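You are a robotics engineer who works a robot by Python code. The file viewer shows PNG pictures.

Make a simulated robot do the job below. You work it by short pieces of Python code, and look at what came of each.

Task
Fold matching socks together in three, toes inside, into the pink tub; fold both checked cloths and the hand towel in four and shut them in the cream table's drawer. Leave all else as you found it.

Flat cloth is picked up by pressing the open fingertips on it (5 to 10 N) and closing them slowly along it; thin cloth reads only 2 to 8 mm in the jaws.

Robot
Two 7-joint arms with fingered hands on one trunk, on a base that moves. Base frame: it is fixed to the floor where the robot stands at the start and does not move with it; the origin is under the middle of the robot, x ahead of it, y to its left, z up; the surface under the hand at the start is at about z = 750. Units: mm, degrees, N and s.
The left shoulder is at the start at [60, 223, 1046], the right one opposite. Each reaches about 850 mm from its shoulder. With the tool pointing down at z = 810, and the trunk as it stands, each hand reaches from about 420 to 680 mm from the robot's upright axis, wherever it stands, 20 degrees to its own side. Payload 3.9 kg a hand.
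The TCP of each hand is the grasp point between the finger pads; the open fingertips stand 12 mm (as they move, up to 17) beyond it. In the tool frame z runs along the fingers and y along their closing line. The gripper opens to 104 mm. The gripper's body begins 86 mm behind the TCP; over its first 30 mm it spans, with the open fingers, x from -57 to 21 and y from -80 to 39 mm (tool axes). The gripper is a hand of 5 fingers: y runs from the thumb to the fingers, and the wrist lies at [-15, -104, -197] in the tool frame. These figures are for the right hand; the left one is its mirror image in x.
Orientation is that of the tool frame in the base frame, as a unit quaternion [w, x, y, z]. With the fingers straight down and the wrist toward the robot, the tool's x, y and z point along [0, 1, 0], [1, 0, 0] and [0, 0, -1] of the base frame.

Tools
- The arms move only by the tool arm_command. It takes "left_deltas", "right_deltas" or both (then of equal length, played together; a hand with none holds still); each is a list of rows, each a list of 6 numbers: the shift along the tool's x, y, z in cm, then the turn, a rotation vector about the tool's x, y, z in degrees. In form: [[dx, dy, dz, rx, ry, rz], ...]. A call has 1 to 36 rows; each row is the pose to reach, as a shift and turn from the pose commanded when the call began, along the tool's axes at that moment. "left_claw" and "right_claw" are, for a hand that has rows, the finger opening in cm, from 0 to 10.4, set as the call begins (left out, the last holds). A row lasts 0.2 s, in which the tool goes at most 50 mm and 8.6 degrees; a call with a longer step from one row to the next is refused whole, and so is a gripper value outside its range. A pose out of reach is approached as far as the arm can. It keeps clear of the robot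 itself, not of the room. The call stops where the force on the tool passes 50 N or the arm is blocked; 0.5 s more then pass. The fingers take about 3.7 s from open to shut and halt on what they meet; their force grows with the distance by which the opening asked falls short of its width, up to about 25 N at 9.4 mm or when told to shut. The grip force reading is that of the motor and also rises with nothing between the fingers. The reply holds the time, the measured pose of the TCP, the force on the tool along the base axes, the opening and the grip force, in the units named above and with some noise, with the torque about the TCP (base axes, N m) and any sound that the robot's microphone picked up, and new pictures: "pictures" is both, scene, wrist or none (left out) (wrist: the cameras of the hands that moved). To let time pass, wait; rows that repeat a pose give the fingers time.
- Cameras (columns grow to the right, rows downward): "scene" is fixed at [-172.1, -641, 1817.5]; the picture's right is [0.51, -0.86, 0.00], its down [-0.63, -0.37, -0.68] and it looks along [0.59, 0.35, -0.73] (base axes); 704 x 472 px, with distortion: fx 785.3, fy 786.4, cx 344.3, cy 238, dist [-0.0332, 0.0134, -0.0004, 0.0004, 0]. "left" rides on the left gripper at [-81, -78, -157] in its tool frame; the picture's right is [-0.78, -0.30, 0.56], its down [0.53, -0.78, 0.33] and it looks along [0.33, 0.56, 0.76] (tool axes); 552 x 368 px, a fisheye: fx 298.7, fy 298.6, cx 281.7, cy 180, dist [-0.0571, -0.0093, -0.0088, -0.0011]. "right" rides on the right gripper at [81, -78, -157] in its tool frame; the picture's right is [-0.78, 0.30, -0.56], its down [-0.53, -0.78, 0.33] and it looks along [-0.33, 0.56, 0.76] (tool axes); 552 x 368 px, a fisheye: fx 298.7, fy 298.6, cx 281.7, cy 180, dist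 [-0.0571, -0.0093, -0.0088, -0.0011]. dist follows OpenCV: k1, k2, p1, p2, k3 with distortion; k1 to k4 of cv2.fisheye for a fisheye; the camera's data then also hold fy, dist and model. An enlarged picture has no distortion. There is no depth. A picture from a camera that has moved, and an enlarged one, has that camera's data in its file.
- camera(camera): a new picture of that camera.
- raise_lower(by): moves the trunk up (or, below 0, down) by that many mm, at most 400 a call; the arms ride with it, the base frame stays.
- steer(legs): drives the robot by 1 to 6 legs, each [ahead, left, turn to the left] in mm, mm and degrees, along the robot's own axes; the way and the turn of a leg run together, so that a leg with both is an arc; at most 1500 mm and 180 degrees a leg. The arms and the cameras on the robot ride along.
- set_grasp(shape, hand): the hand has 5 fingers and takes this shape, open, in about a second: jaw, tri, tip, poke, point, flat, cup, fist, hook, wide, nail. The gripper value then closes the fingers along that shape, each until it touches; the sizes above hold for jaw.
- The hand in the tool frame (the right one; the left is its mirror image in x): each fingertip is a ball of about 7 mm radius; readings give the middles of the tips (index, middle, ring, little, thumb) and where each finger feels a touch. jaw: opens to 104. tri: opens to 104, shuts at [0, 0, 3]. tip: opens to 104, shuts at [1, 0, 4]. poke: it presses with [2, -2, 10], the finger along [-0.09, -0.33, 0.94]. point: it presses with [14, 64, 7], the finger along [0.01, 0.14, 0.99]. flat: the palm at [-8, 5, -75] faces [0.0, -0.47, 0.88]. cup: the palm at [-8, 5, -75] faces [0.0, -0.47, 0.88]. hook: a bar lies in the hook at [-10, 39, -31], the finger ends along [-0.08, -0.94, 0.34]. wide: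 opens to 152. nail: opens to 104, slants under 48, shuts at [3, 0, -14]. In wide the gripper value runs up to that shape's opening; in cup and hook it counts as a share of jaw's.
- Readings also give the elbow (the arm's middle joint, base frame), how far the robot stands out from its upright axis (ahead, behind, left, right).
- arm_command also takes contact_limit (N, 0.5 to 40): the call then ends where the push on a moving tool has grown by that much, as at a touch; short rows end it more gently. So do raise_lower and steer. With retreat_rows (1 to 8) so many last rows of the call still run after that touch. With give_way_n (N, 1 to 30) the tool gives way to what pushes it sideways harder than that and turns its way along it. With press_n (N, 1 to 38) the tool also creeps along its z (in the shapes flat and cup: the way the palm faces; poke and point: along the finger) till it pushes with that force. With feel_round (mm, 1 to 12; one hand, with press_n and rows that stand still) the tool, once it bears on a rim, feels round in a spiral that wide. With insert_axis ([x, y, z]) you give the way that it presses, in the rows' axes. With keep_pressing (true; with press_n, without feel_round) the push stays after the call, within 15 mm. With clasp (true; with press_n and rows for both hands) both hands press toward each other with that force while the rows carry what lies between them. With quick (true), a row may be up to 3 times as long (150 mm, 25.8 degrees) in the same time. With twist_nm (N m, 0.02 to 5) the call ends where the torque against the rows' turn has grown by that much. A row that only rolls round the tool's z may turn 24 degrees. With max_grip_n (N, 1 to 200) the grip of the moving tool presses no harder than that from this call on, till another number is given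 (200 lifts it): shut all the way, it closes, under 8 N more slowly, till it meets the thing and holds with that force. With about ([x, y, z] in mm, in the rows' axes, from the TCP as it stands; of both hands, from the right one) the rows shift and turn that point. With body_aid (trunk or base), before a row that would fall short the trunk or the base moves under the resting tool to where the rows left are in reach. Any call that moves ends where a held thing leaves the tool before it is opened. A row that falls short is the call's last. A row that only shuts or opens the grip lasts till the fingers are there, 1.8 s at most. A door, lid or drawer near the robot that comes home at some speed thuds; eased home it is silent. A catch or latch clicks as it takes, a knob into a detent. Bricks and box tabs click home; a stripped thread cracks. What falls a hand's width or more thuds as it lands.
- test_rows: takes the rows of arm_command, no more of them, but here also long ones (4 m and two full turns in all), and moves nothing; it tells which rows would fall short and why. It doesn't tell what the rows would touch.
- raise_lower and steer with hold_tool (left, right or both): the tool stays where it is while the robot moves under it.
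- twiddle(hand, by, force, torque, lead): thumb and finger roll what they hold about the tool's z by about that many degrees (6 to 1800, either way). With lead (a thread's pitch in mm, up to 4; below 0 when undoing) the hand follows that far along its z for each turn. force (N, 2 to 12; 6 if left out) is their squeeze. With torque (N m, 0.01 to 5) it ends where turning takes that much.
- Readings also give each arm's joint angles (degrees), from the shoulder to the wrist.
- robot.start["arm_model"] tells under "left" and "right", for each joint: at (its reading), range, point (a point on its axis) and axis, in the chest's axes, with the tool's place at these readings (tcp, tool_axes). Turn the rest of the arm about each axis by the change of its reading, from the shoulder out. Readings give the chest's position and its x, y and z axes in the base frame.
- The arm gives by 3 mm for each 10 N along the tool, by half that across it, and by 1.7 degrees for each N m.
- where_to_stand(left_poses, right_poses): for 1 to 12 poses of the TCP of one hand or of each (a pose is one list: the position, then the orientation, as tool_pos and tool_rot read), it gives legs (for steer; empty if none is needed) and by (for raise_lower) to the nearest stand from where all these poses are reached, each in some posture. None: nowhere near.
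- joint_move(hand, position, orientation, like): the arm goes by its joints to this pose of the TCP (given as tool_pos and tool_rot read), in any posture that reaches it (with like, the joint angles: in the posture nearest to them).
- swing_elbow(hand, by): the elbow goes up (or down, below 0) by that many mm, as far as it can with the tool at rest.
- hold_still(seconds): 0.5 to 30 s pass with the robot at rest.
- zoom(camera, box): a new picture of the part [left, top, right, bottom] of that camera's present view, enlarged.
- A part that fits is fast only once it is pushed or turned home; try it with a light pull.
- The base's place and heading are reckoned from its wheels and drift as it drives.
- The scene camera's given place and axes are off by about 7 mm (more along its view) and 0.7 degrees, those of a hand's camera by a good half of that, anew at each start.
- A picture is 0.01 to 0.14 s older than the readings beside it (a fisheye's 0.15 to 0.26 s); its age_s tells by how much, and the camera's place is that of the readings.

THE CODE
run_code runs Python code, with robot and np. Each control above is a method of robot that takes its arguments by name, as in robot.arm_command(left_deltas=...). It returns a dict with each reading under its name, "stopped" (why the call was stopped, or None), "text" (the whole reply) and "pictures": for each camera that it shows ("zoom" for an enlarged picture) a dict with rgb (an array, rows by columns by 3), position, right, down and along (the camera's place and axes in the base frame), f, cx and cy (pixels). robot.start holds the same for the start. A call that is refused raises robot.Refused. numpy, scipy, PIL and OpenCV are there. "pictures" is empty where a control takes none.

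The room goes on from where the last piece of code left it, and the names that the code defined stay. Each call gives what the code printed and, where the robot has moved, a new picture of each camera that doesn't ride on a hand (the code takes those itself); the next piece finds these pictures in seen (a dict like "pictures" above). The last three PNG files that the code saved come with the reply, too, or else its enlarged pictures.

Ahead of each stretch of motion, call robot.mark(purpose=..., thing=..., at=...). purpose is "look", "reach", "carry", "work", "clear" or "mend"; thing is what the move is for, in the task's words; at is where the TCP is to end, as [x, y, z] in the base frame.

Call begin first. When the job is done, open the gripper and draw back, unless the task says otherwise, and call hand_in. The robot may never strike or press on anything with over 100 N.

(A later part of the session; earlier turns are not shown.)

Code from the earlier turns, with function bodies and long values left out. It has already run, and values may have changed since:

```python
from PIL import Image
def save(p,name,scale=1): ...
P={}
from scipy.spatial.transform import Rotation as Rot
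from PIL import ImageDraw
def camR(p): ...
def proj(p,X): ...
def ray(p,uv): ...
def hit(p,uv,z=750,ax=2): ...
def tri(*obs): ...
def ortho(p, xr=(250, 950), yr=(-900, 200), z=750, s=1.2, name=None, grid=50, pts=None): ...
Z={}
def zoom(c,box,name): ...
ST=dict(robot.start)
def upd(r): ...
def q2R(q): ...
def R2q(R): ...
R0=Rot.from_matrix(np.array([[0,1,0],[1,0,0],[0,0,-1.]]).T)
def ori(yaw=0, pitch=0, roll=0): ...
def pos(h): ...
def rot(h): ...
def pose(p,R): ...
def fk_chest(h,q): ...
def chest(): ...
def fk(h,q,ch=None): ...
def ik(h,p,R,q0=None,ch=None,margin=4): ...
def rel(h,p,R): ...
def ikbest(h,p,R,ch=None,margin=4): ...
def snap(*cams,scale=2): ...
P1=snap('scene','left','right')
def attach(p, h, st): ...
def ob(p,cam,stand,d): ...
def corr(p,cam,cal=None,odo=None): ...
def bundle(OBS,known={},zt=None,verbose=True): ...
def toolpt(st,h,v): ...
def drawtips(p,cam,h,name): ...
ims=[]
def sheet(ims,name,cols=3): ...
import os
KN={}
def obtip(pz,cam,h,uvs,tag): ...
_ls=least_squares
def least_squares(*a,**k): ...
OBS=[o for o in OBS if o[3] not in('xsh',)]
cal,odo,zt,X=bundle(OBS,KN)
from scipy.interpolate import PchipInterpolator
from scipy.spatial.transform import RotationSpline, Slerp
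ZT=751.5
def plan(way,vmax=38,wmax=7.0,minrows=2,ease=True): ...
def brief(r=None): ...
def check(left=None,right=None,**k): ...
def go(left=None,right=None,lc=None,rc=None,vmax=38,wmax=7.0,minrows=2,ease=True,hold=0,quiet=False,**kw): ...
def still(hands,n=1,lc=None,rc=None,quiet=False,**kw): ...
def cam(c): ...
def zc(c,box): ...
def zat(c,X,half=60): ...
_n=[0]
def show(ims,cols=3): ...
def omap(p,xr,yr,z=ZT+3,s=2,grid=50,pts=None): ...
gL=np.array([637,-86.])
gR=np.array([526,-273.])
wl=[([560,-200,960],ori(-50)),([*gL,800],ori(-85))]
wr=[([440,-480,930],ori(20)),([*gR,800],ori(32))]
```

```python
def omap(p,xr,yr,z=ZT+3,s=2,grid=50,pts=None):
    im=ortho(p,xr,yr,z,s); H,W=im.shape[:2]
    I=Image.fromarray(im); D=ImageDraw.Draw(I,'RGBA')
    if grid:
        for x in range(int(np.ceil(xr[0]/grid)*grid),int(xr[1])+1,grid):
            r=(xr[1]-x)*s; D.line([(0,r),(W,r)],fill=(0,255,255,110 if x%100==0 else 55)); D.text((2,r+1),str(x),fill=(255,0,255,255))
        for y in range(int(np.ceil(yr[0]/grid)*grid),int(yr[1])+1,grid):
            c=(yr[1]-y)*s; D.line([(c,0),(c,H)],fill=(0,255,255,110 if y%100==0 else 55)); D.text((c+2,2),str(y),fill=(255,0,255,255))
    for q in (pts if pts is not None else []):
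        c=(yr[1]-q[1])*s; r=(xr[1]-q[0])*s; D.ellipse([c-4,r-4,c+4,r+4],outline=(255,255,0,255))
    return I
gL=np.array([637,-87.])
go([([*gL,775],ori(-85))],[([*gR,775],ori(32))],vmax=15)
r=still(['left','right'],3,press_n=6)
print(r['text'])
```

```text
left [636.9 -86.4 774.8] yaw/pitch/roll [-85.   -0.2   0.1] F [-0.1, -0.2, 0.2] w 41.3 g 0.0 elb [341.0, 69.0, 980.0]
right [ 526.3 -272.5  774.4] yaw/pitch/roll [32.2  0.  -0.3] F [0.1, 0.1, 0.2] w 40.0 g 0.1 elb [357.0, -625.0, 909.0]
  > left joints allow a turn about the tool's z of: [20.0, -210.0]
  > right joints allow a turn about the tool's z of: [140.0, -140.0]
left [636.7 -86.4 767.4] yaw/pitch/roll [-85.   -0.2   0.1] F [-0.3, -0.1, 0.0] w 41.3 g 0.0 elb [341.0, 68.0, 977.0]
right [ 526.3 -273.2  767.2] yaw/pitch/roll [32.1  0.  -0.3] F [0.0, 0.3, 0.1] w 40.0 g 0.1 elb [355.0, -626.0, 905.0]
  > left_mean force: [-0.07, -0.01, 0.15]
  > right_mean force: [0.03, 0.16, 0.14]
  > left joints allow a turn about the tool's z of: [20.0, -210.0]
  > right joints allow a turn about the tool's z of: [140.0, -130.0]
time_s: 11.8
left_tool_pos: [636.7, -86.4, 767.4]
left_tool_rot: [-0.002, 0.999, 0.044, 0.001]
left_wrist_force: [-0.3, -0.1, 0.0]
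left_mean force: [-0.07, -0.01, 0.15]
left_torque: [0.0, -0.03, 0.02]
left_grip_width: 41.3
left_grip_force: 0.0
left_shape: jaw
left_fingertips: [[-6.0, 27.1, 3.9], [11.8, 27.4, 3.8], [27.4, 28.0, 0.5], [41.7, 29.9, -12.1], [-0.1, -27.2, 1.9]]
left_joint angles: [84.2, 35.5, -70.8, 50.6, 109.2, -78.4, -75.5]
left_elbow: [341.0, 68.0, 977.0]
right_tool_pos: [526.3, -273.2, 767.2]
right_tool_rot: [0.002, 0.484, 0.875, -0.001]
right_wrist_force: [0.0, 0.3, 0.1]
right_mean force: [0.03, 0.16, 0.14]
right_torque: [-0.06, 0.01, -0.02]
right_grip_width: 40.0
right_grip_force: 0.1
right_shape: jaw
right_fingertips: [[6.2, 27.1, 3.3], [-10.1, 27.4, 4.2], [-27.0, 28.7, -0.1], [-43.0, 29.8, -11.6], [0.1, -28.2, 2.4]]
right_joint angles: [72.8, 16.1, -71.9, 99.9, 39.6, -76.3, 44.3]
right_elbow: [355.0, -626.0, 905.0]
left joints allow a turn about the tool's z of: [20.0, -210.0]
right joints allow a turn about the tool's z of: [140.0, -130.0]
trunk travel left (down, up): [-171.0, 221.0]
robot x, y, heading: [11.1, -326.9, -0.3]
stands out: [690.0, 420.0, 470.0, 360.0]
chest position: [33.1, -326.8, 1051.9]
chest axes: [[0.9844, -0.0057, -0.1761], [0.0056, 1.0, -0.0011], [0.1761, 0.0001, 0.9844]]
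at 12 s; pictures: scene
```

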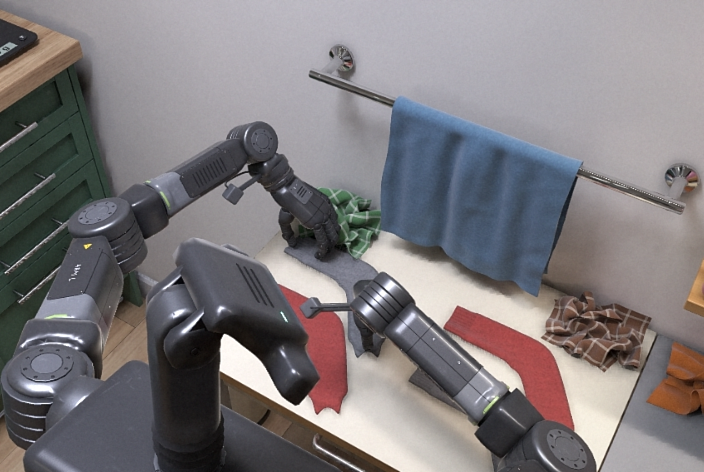

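```python
r=still(['left','right'],5,press_n=6)
print(ST['left_fingertips'],ST['right_fingertips'])
show([zat('left',pos('left'),70),zat('right',pos('right'),70)])
```

```text
left [637.  -86.5 763.4] yaw/pitch/roll [-84.8   0.    0.2] F [-0.9, 0.3, 7.1] w 37.8 g 0.1 elb [342.0, 66.0, 974.0]
right [ 526.8 -272.3  763.4] yaw/pitch/roll [32.1  0.5 -0.1] F [-0.2, -1.0, 7.8] w 38.1 g 0.1 elb [354.0, -625.0, 902.0]
  > left_mean force: [-0.42, 0.16, 3.79]
  > right_mean force: [0.42, -0.27, 4.13]
  > left joints allow a turn about the tool's z of: [20.0, -210.0]
  > right joints allow a turn about the tool's z of: [140.0, -130.0]
[[-5.8, 25.8, 3.9], [11.8, 26.2, 4.5], [27.4, 28.0, 0.5], [41.7, 29.9, -12.1], [0.5, -27.7, 3.3]] [[6.8, 25.7, 3.3], [-11.6, 26.3, 3.8], [-27.0, 28.7, -0.1], [-43.0, 29.8, -11.6], [0.1, -28.2, 2.4]]
at 13 s; pictures: scene, v2.png
```

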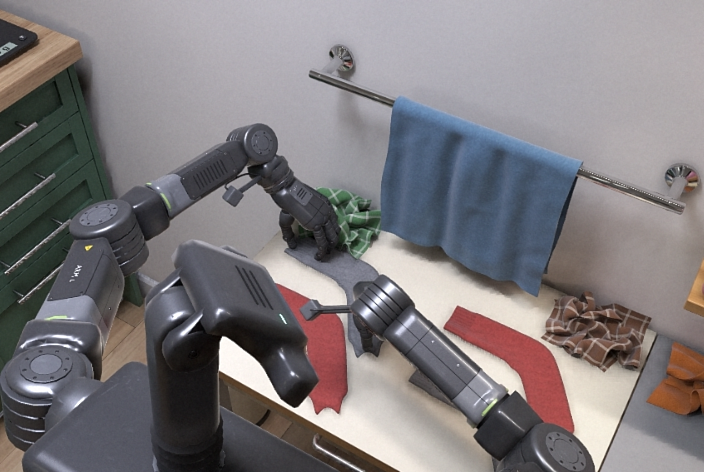

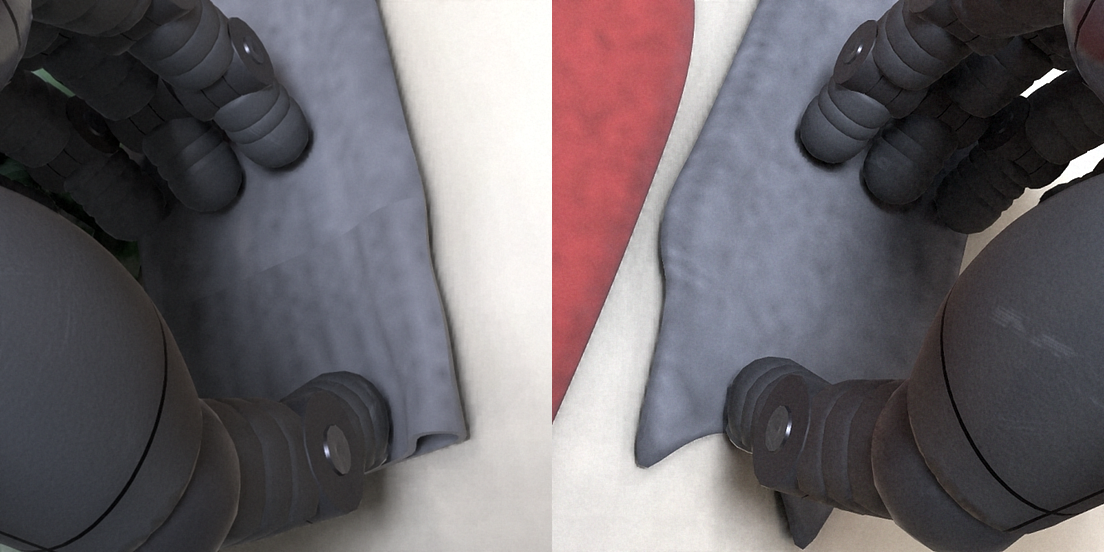

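```python
r=still(['left','right'],8,lc=0,rc=0,press_n=6)
print(ST['left_fingertips'],ST['right_fingertips'])
show([zat('left',pos('left'),70),zat('right',pos('right'),70),cam('left'),cam('right')],2)
```

```text
left [637.1 -87.1 763.5] yaw/pitch/roll [-85.    0.    0.2] F [-0.5, -1.0, 5.7] w 0.0 g 24.9 elb [342.0, 66.0, 974.0]
right [ 526.1 -270.9  763.1] yaw/pitch/roll [32.4  0.4  0.1] F [0.3, 2.4, 5.4] w 0.0 g 24.9 elb [354.0, -625.0, 902.0]
  > left_mean force: [-0.58, -1.04, 5.6]
  > right_mean force: [0.34, 2.02, 5.68]
  > left joints allow a turn about the tool's z of: [20.0, -210.0]
  > right joints allow a turn about the tool's z of: [140.0, -130.0]
[[-7.0, 4.2, 4.8], [9.8, 3.8, 3.6], [27.1, -0.1, 0.7], [43.0, 1.8, -12.1], [0.9, -6.4, 3.5]] [[6.5, 2.9, 4.7], [-11.0, 5.0, 4.1], [-28.6, 0.0, 0.6], [-43.9, 2.1, -11.9], [-0.6, -6.0, 2.7]]
at 17 s; pictures: scene, v3.png
```

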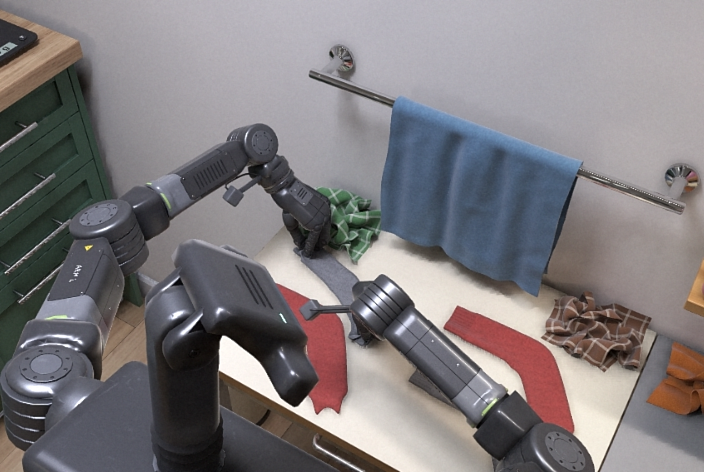

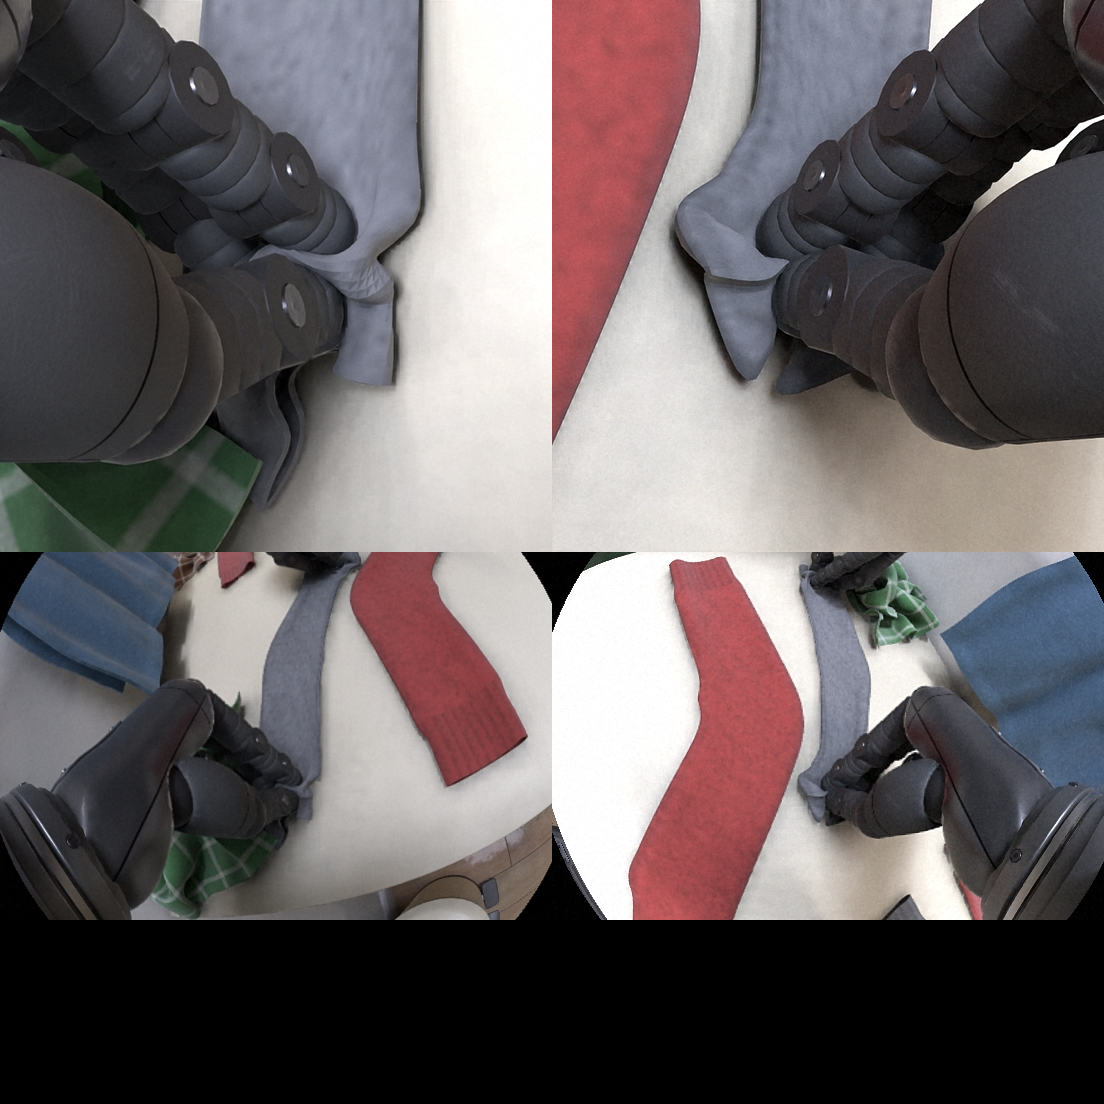

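```python
sh=np.array([-135.4,-326.3]); nrm=np.array([.85,-.526])
hL=np.array([639,-108.]); hR=np.array([545,-261.])
fL,fR=hL+sh,hR+sh
wl=[([*(hL+[-4,3]),810],ori(-85)),([*(hL+sh*.25),865],ori(-85)),([*(fL+nrm*40),865],ori(-85))]
wr=[([*(hR+[-4,-3]),810],ori(32)),([*(hR+sh*.25),865],ori(32)),([*(fR+nrm*40),865],ori(32))]
if check(wl,wr,vmax=28):
    robot.mark(purpose="carry",thing="grey sock",at=[*fL,768])
    go(wl,wr,vmax=28)
    show([cam('left'),cam('right'),zat('scene',[480,-500,800],90)],2)
```

```text
18 rows: every row is in reach
left [ 537.  -454.6  860.1] yaw/pitch/roll [-84.8  -0.1  -0.3] F [0.2, 0.1, 0.1] w 0.0 g 25.4 elb [397.0, -84.0, 1019.0]
right [ 443.1 -609.2  863.4] yaw/pitch/roll [31.7 -0.5 -0. ] F [0.0, 0.0, 0.1] w 0.0 g 25.0 elb [137.0, -870.0, 1010.0]
  > left joints allow a turn about the tool's z of: [50.0, -140.0]
  > right joints allow a turn about the tool's z of: [140.0, -190.0]
at 22 s; pictures: scene, v4.png
```

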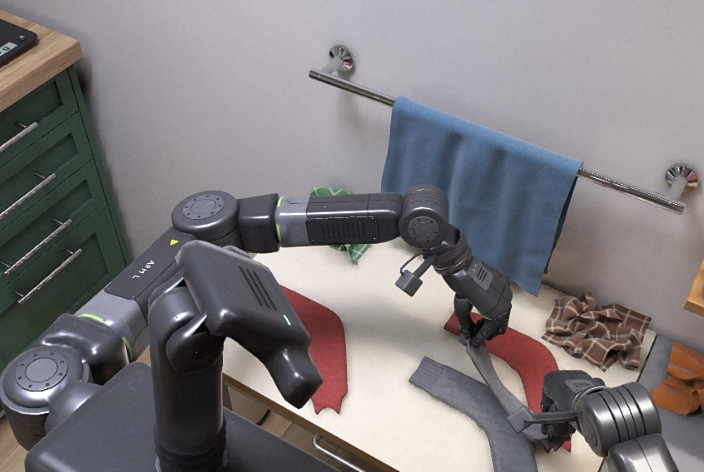

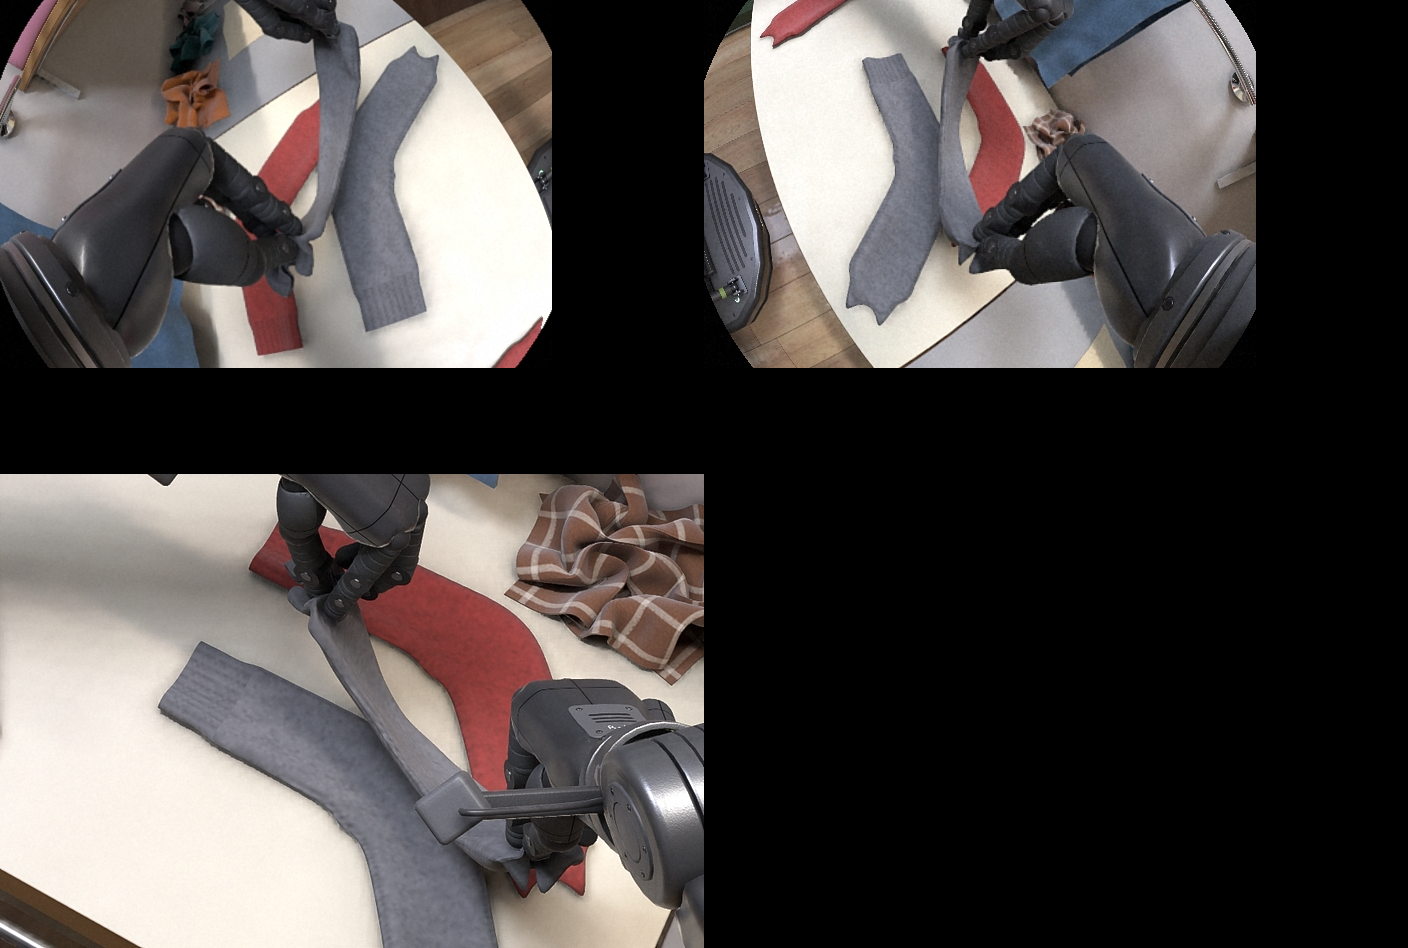

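```python
wl=[([*(fL+nrm*40),825],ori(-85)),([*(fL+nrm*22),795],ori(-85)),([*fL,775],ori(-85))]
wr=[([*(fR+nrm*40),825],ori(32)),([*(fR+nrm*22),795],ori(32)),([*fR,775],ori(32))]
go(wl,wr,vmax=16)
a,b,s=cam('left'),cam('right'),cam('scene')
show([a,b,zat('scene',[480,-500,760],80),omap(a,(320,620),(-700,-340),z=758,s=1.6),omap(b,(320,620),(-700,-340),z=758,s=1.6),omap(s,(320,620),(-700,-340),z=758,s=1.6)],3)
```

```text
left [ 503.9 -433.5  774.8] yaw/pitch/roll [-85.3  -0.3   0. ] F [0.2, 0.0, 0.1] w 0.0 g 24.6 elb [386.0, -51.0, 973.0]
right [ 409.6 -587.1  774.9] yaw/pitch/roll [32.2 -0.   0. ] F [0.0, 0.1, 0.5] w 0.0 g 24.7 elb [119.0, -872.0, 1001.0]
  > left joints allow a turn about the tool's z of: [80.0, -160.0]
  > right joints allow a turn about the tool's z of: [120.0, -210.0]
at 24 s; pictures: scene
```

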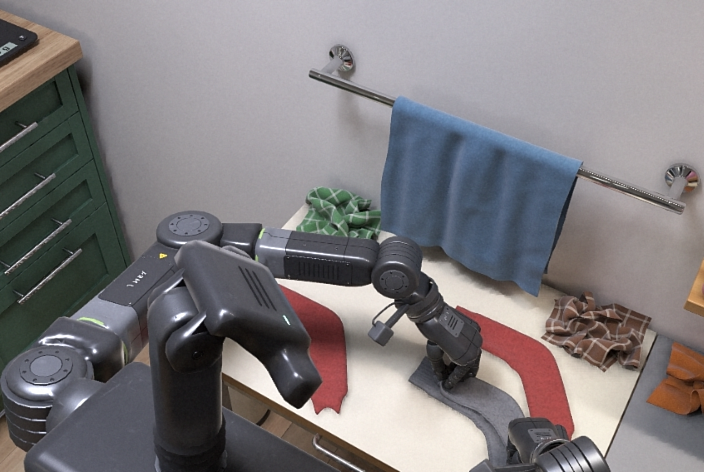

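View /workdir/runs/start0/v5.png

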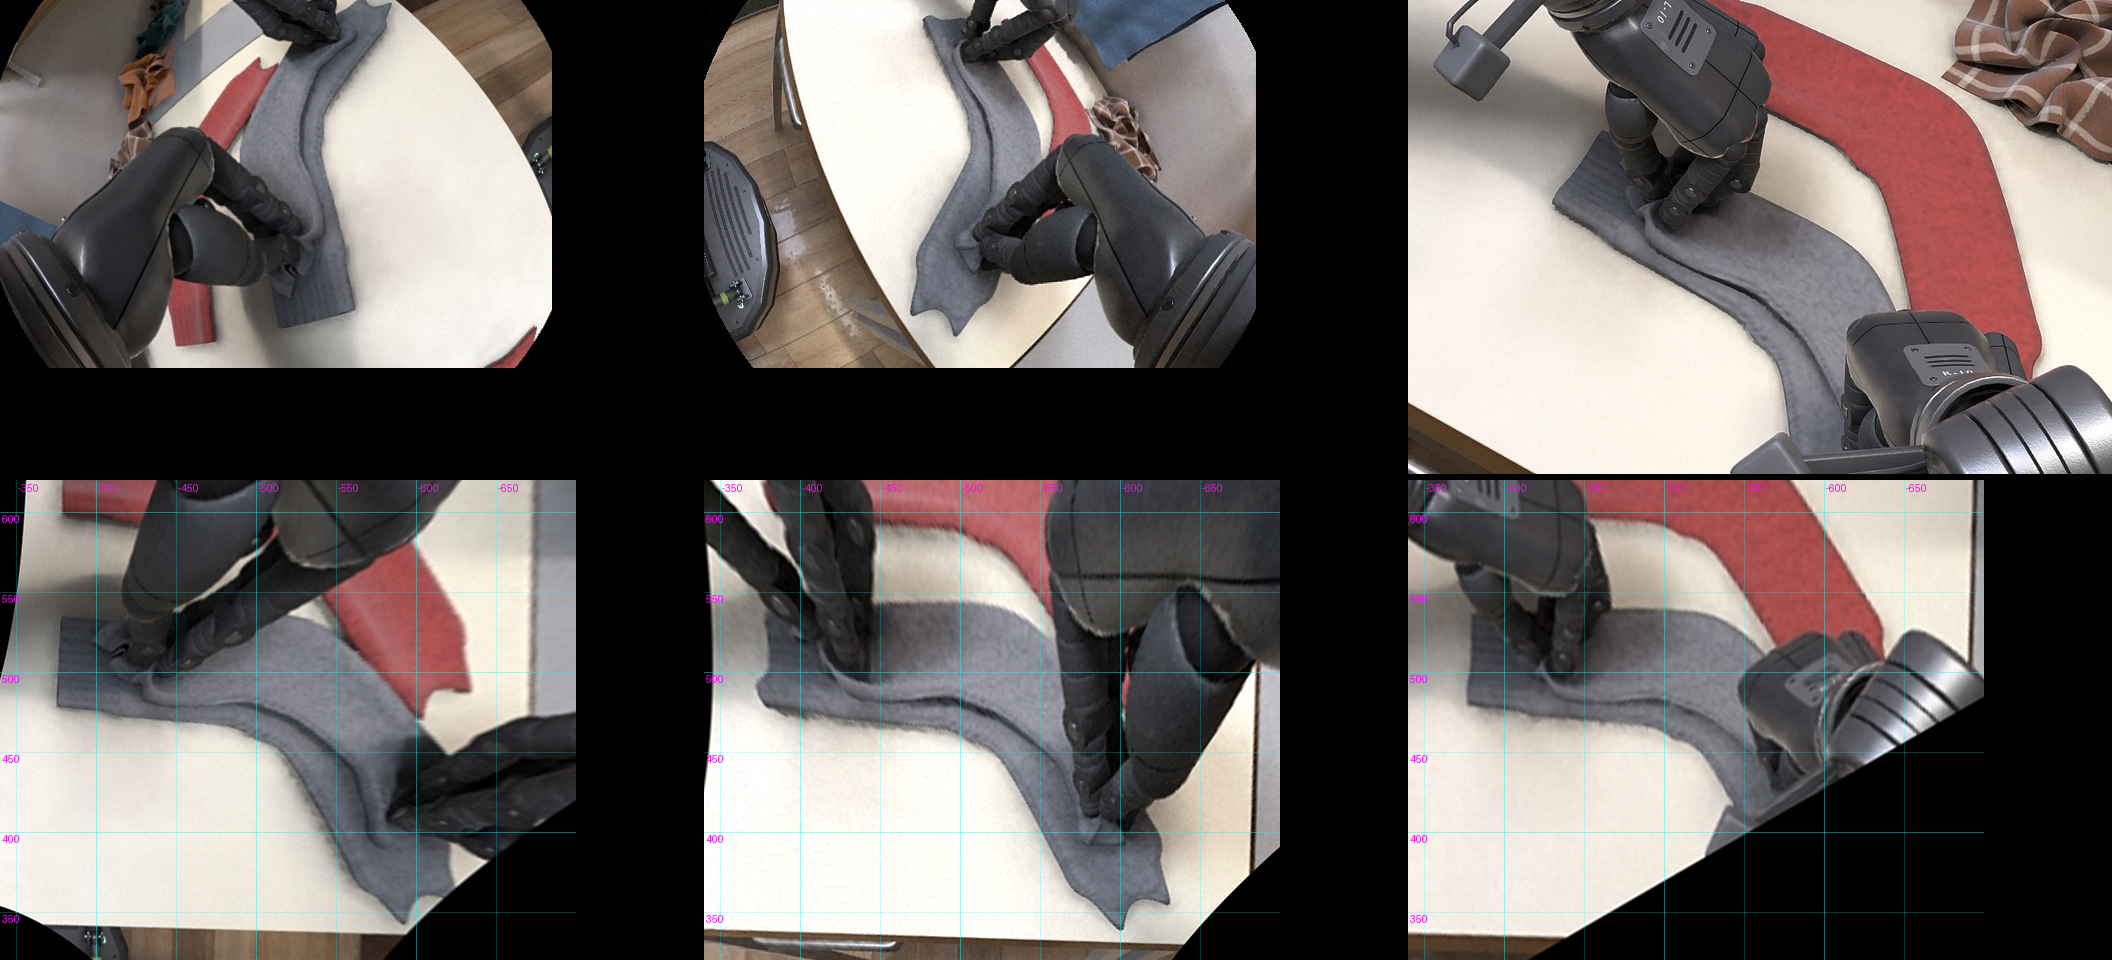

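```python
def sheet(ims,name,cols=3,maxw=1500):
    ims=[i if isinstance(i,Image.Image) else Image.fromarray(np.asarray(i).astype('uint8')) for i in ims]
    rows=[ims[i:i+cols] for i in range(0,len(ims),cols)]
    W=max(sum(i.width for i in r) for r in rows); H=sum(max(i.height for i in r) for r in rows)
    S=Image.new('RGB',(W,H)); y=0
    for r in rows:
        x=0
        for i in r: S.paste(i,(x,y)); x+=i.width
        y+=max(i.height for i in r)
    k=min(1,maxw/W,1500/H)
    if k<1: S=S.resize((int(W*k),int(H*k)),Image.LANCZOS)
    S.save(name)
def ydir(yaw): return np.array([np.cos(np.radians(yaw)),np.sin(np.radians(yaw))])
aL=fL+[-6,0]; aR=fR+[-5,6]
go([([*aL,769],ori(-85))],[([*aR,769],ori(32))],vmax=6,quiet=True)
robot.mark(purpose="clear",thing="grey sock",at=[*(aL-ydir(-85)*22),769])
go([([*(aL-ydir(-85)*22),768],ori(-85))],[([*(aR-ydir(32)*22),768],ori(32))],lc=4.4,rc=4.4,minrows=8,ease=False)
a,b=cam('left'),cam('right')
show([zat('left',pos('left'),80),zat('right',pos('right'),80),omap(a,(320,620),(-700,-340),z=758,s=1.6),omap(b,(320,620),(-700,-340),z=758,s=1.6)],2)
```

```text
left [ 496.  -412.   767.8] yaw/pitch/roll [-85.    0.2  -0.4] F [0.0, -0.2, 0.3] w 43.8 g 0.1 elb [379.0, -27.0, 966.0]
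right [ 385.7 -592.5  767.7] yaw/pitch/roll [31.8 -0.1  0.1] F [0.1, 0.3, 0.4] w 44.2 g 0.2 elb [100.0, -877.0, 1020.0]
  > left joints allow a turn about the tool's z of: [100.0, -190.0]
  > right joints allow a turn about the tool's z of: [30.0, -210.0]
at 28 s; pictures: scene, v6.png
```

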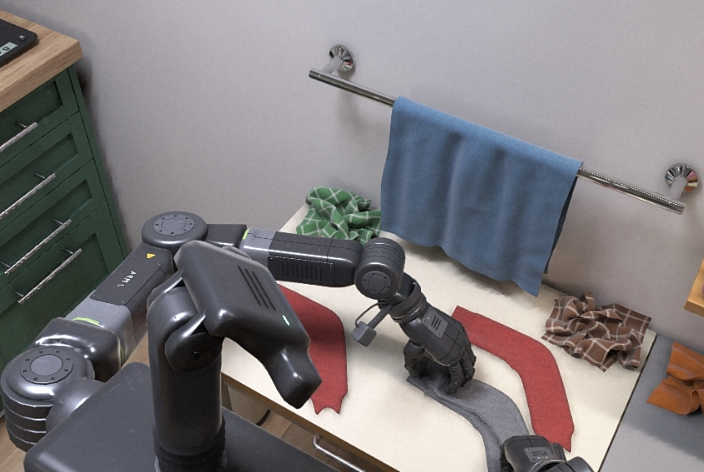

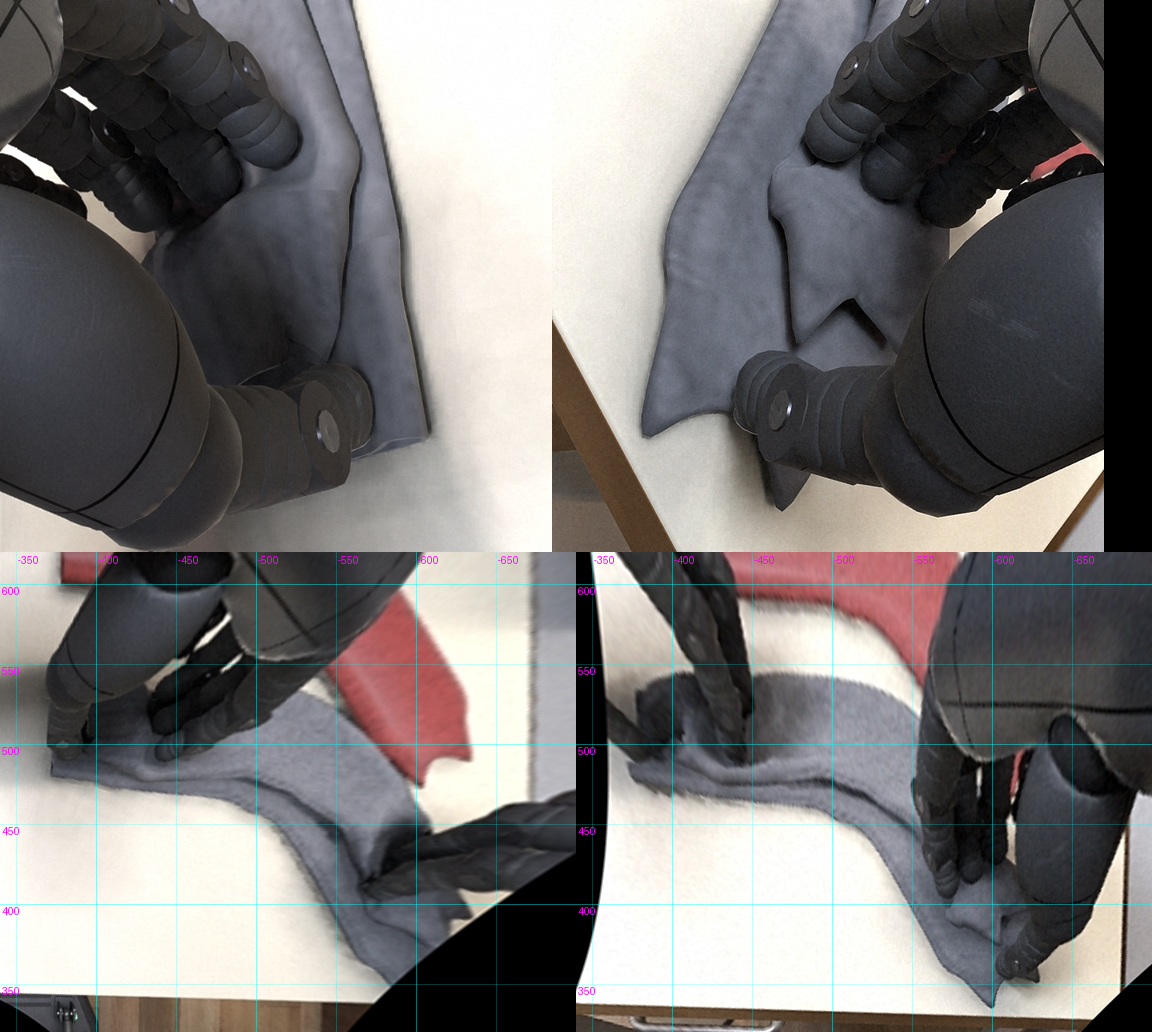

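```python
go([([496,-400,830],ori(-85))],[([383,-597,810],ori(32))],vmax=22)
a,b,s=cam('left'),cam('right'),cam('scene')
show([zat('left',[500,-440,758],110),zat('right',[420,-580,758],110),omap(a,(320,620),(-700,-340),z=758,s=1.9),omap(b,(320,620),(-700,-340),z=758,s=1.9)],2)
```

```text
left [ 495.2 -400.2  829.8] yaw/pitch/roll [-85.3  -0.1   0.1] F [-0.1, -0.1, 0.0] w 43.8 g 0.1 elb [383.0, -16.0, 999.0]
right [ 382.  -597.4  810.5] yaw/pitch/roll [31.7 -0.1  0.1] F [0.0, 0.1, -0.1] w 44.2 g 0.1 elb [89.0, -879.0, 1039.0]
  > left joints allow a turn about the tool's z of: [120.0, -190.0]
  > right joints allow a turn about the tool's z of: [10.0, -210.0]
at 29 s; pictures: scene, v7.png
```

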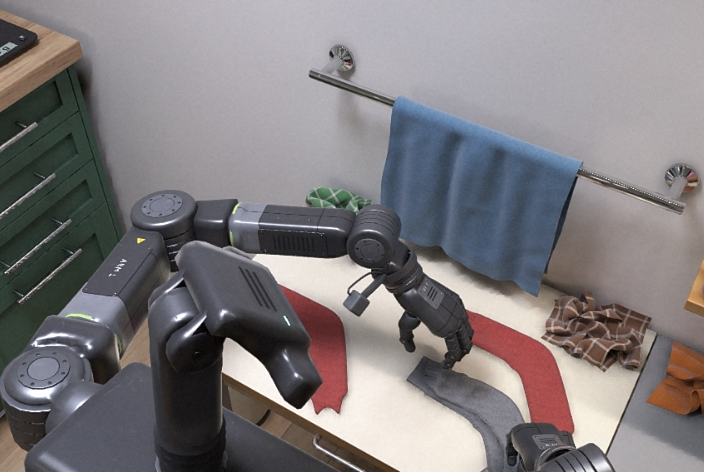

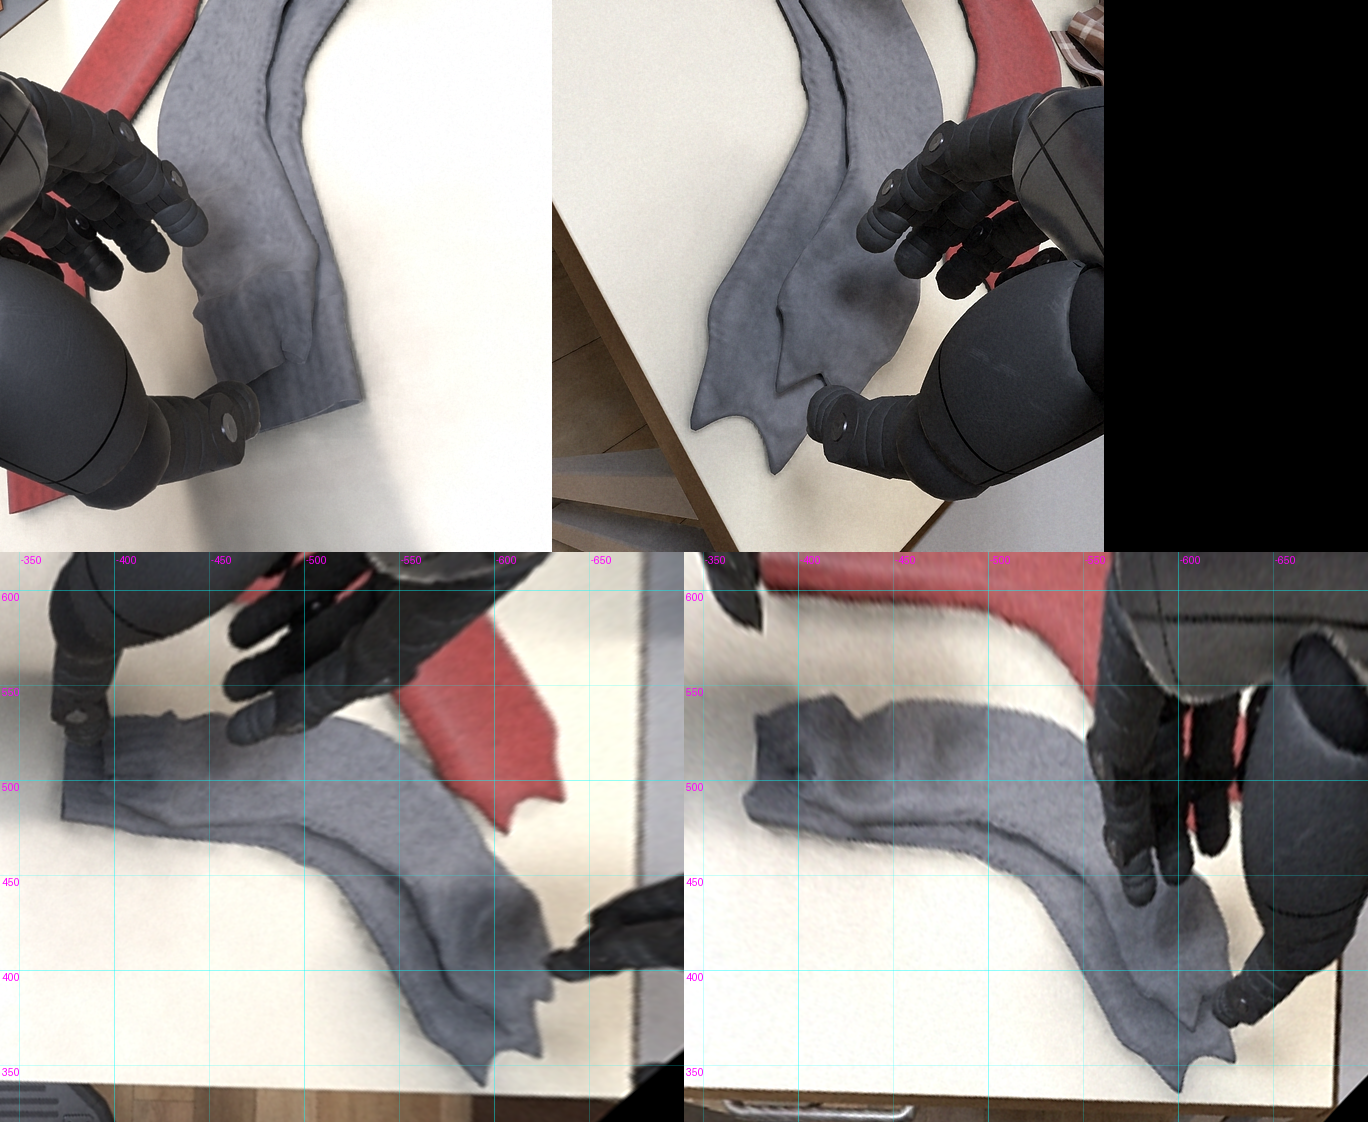

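```python
def pinch(spec,force=6,shift=None,zs=None,nclose=None):
    """hands already ~5 mm over the cloth: press, then close while pressing; shift: mm along tool y during the closing"""
    hs=list(spec)
    r=still(hs,5,press_n=force,quiet=True)
    for k in range(2):
        if min(ST[h+'_wrist_force'][2] for h in hs)<force*.6: r=still(hs,3,press_n=force,quiet=True)
    print('pressed',[(h,pos(h)[2],ST[h+'_wrist_force']) for h in hs])
    n=nclose or int(np.ceil(max(ST[h+'_grip_width'] for h in hs)/5.6))+1
    a={}
    for h in hs:
        m=max(1,int(round(ST[h+'_grip_width']/5.6)))
        a[h+'_deltas']=[[0,spec[h]/10*min(1,(i+1)/m),0,0,0,0] for i in range(n)]; a[h+'_claw']=0
    r=upd(robot.arm_command(**a,press_n=force)); brief(r)
    print([ST[h+'_fingertips'] for h in hs]); return r
d=ydir(27); th=np.array([359.3,-609.2]); g=th+d*27
F1=np.array([441,-563.]); e=F1+ydir(47)*38
print(g,e)
print(robot.test_rows(right_deltas=[rel('right',[*g,772],ori(27)),rel('right',[*(g+d*25),810],ori(32,-10)),rel('right',[*F1,825],ori(40,-25)),rel('right',[*e,795],ori(48,-40))])['text'])
robot.mark(purpose="reach",thing="toes of the grey socks",at=[*g,767])
go([([492,-310,850],ori(-85))],[([*g,775],ori(27))],rc=4.0,vmax=25)
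show([zat('right',pos('right'),80),cam('left')])
```

```text
[ 383.35717615 -596.94225651] [ 466.91593768 -535.20855934]
every row is in reach
right fingertips at the last pose, as now bent (base frame): [[476.0, -516.0, 774.0], [489.0, -528.0, 774.0], [502.0, -536.0, 777.0], [520.0, -539.0, 784.0], [450.0, -554.0, 813.0]]
left [ 492.3 -310.3  850.6] yaw/pitch/roll [-84.8  -0.1   0.1] F [-0.2, 0.1, 0.1] w 43.8 g 0.2 elb [352.0, 59.0, 1007.0]
right [ 383.8 -596.5  774.8] yaw/pitch/roll [27.3  0.2 -0. ] F [-0.2, 0.1, 0.4] w 40.3 g 0.0 elb [95.0, -878.0, 1026.0]
  > left joints allow a turn about the tool's z of: [150.0, -180.0]
  > right joints allow a turn about the tool's z of: [20.0, -220.0]
at 31 s; pictures: scene, v8.png
```

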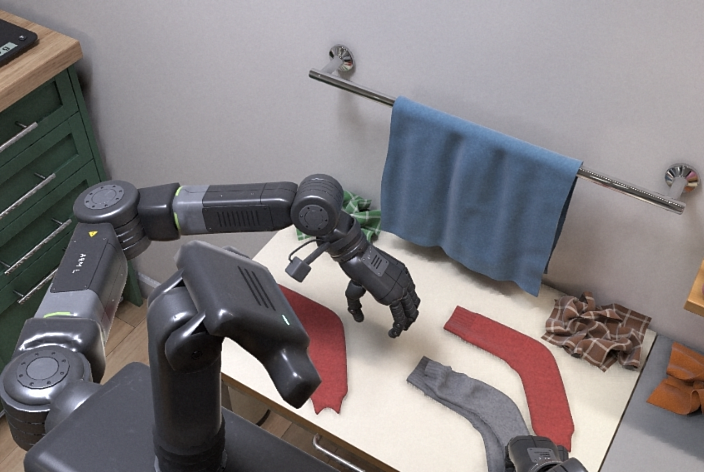

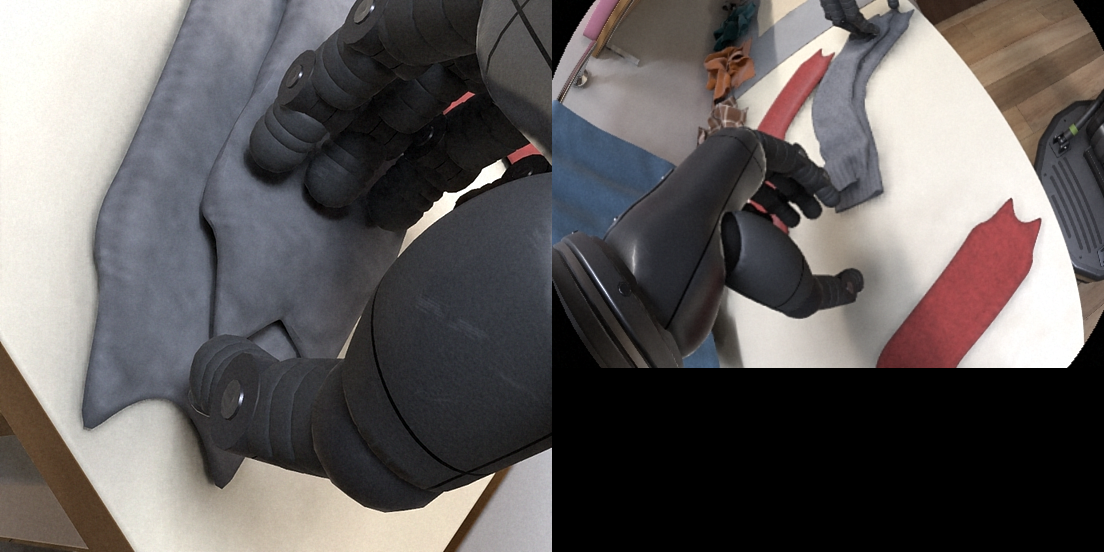

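```python
pinch({'right':12},force=7)
show([zat('right',pos('right'),80),zat('left',pos('right'),50)])
```

```text
pressed [('right', np.float64(764.2), [-0.7, -0.4, 5.6])]
left [ 492.2 -309.9  850.4] yaw/pitch/roll [-84.8  -0.2   0.1] F [-0.2, 0.0, -0.1] w 43.8 g 0.1 elb [352.0, 59.0, 1007.0]
right [ 395.6 -590.9  764.7] yaw/pitch/roll [27.3  0.5 -0.1] F [0.3, -0.8, 6.9] w 0.0 g 24.9 elb [107.0, -875.0, 1009.0]
  > left_mean force: [-0.11, -0.04, -0.02]
  > right_mean force: [0.39, 0.3, 6.81]
  > right joints allow a turn about the tool's z of: [70.0, -210.0]
[[[6.1, 3.5, 4.6], [-11.2, 4.2, 3.6], [-26.7, -0.9, -0.2], [-42.7, 2.2, -12.9], [0.8, -10.1, 2.4]]]
at 35 s; pictures: scene, v9.png
```

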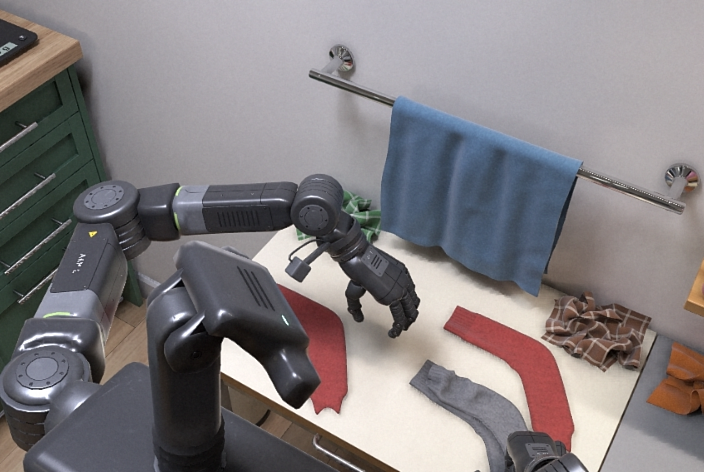

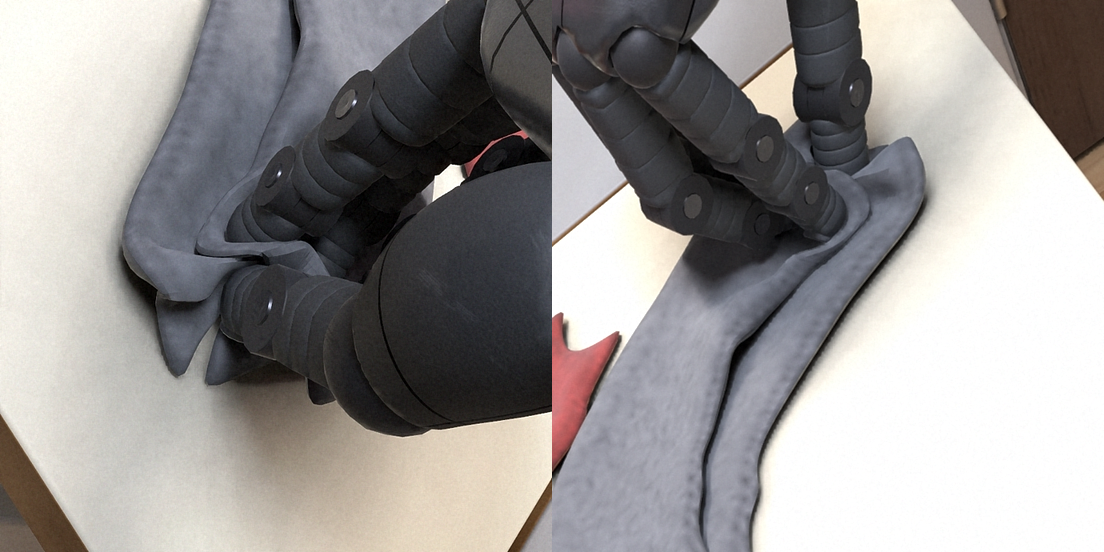

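```python
g=pos('right')[:2]; F1=np.array([434,-567.]); e=F1+ydir(47)*40
wr=[([*(g+d*10),790],ori(29,-6)),([*F1,810],ori(37,-22)),([*e,793],ori(47,-38))]
robot.mark(purpose="work",thing="grey socks, toe third",at=[*e,793])
go(None,wr,vmax=14,wmax=5)
s=cam('scene'); a=cam('left')
show([zat('right',pos('right'),90),zat('left',pos('right'),60),zat('scene',pos('right'),60),omap(a,(320,620),(-700,-340),z=758,s=1.6)],2)
```

```text
left [ 492.4 -309.5  850.3] yaw/pitch/roll [-84.8  -0.1   0.1] F [-0.2, 0.0, 0.0] w 43.8 g 0.1 elb [352.0, 60.0, 1008.0]
right [ 460.6 -538.6  789.8] yaw/pitch/roll [ 46.7 -38.2   0. ] F [-0.2, 0.0, 0.0] w 0.0 g 25.1 elb [311.0, -753.0, 956.0]
  > right joints allow a turn about the tool's z of: [90.0, -110.0]
at 38 s; pictures: scene, v10.png
```

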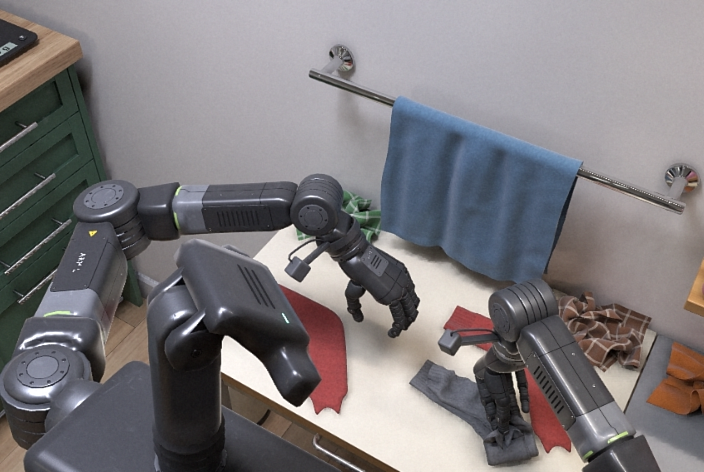

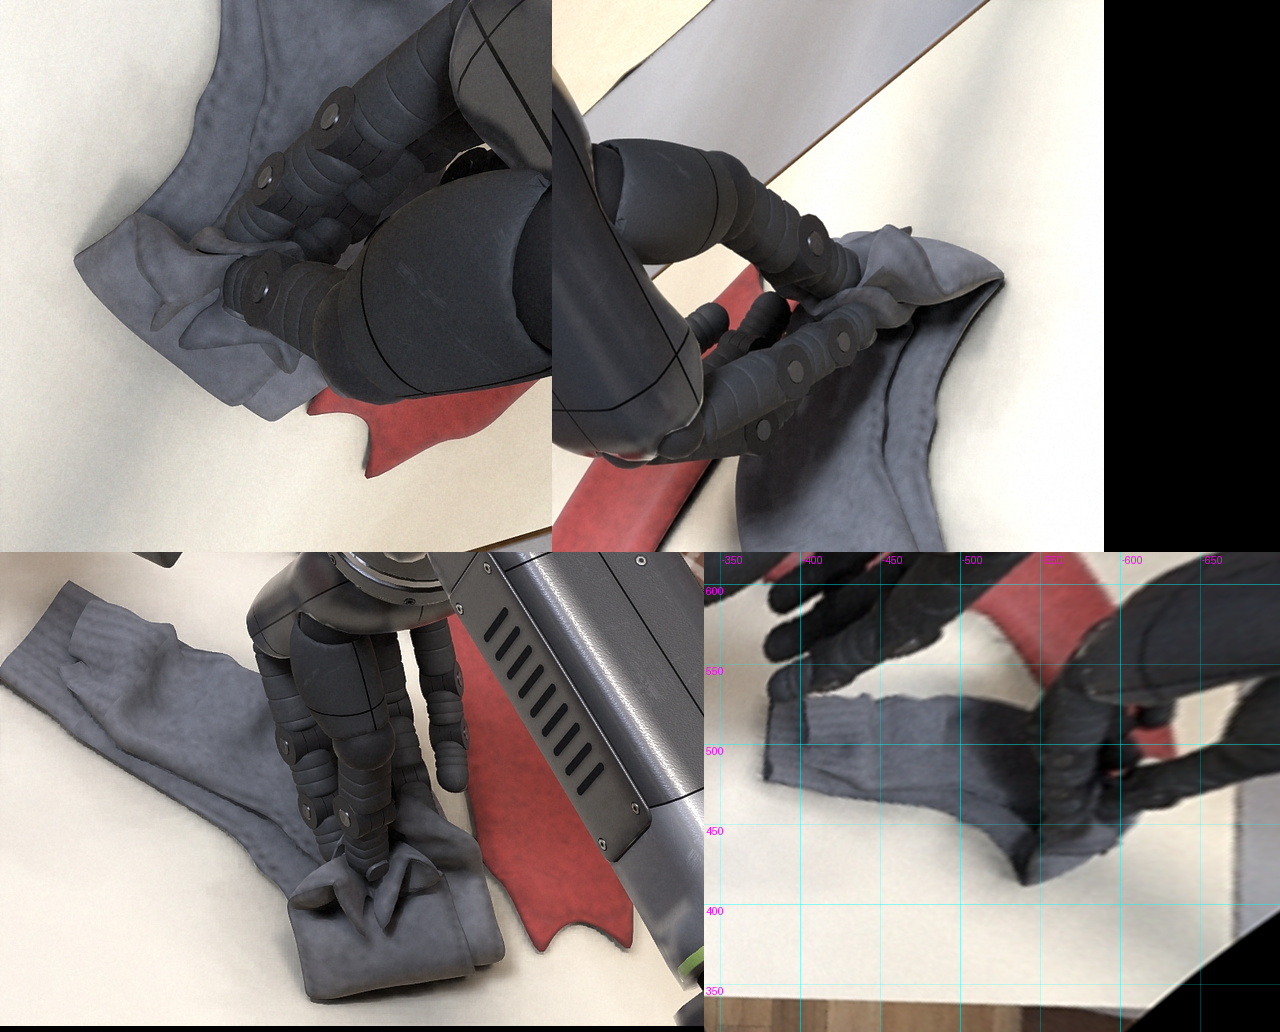

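```python
e2=np.array([*(e+ydir(47)*10),786]); Rz=ori(47,-38)
go(None,[(e2,Rz)],vmax=8,quiet=True)
robot.mark(purpose="clear",thing="grey socks, toe third",at=[500,-495,830])
go(None,[(e2+Rz.apply([0,-14,-4]),Rz)],rc=3.4,minrows=6,ease=False)
show([zat('right',pos('right'),90),zat('left',pos('right'),60),zat('scene',pos('right'),60)],2)
```

```text
left [ 492.3 -309.6  850.3] yaw/pitch/roll [-84.8  -0.1   0.1] F [-0.1, -0.3, 0.1] w 43.8 g 0.1 elb [352.0, 60.0, 1008.0]
right [ 462.5 -536.4  797.5] yaw/pitch/roll [ 47.2 -37.8   0.1] F [-0.2, 0.1, 0.1] w 34.6 g 0.0 elb [313.0, -751.0, 958.0]
  > right joints allow a turn about the tool's z of: [90.0, -110.0]
at 41 s; pictures: scene, v11.png
```

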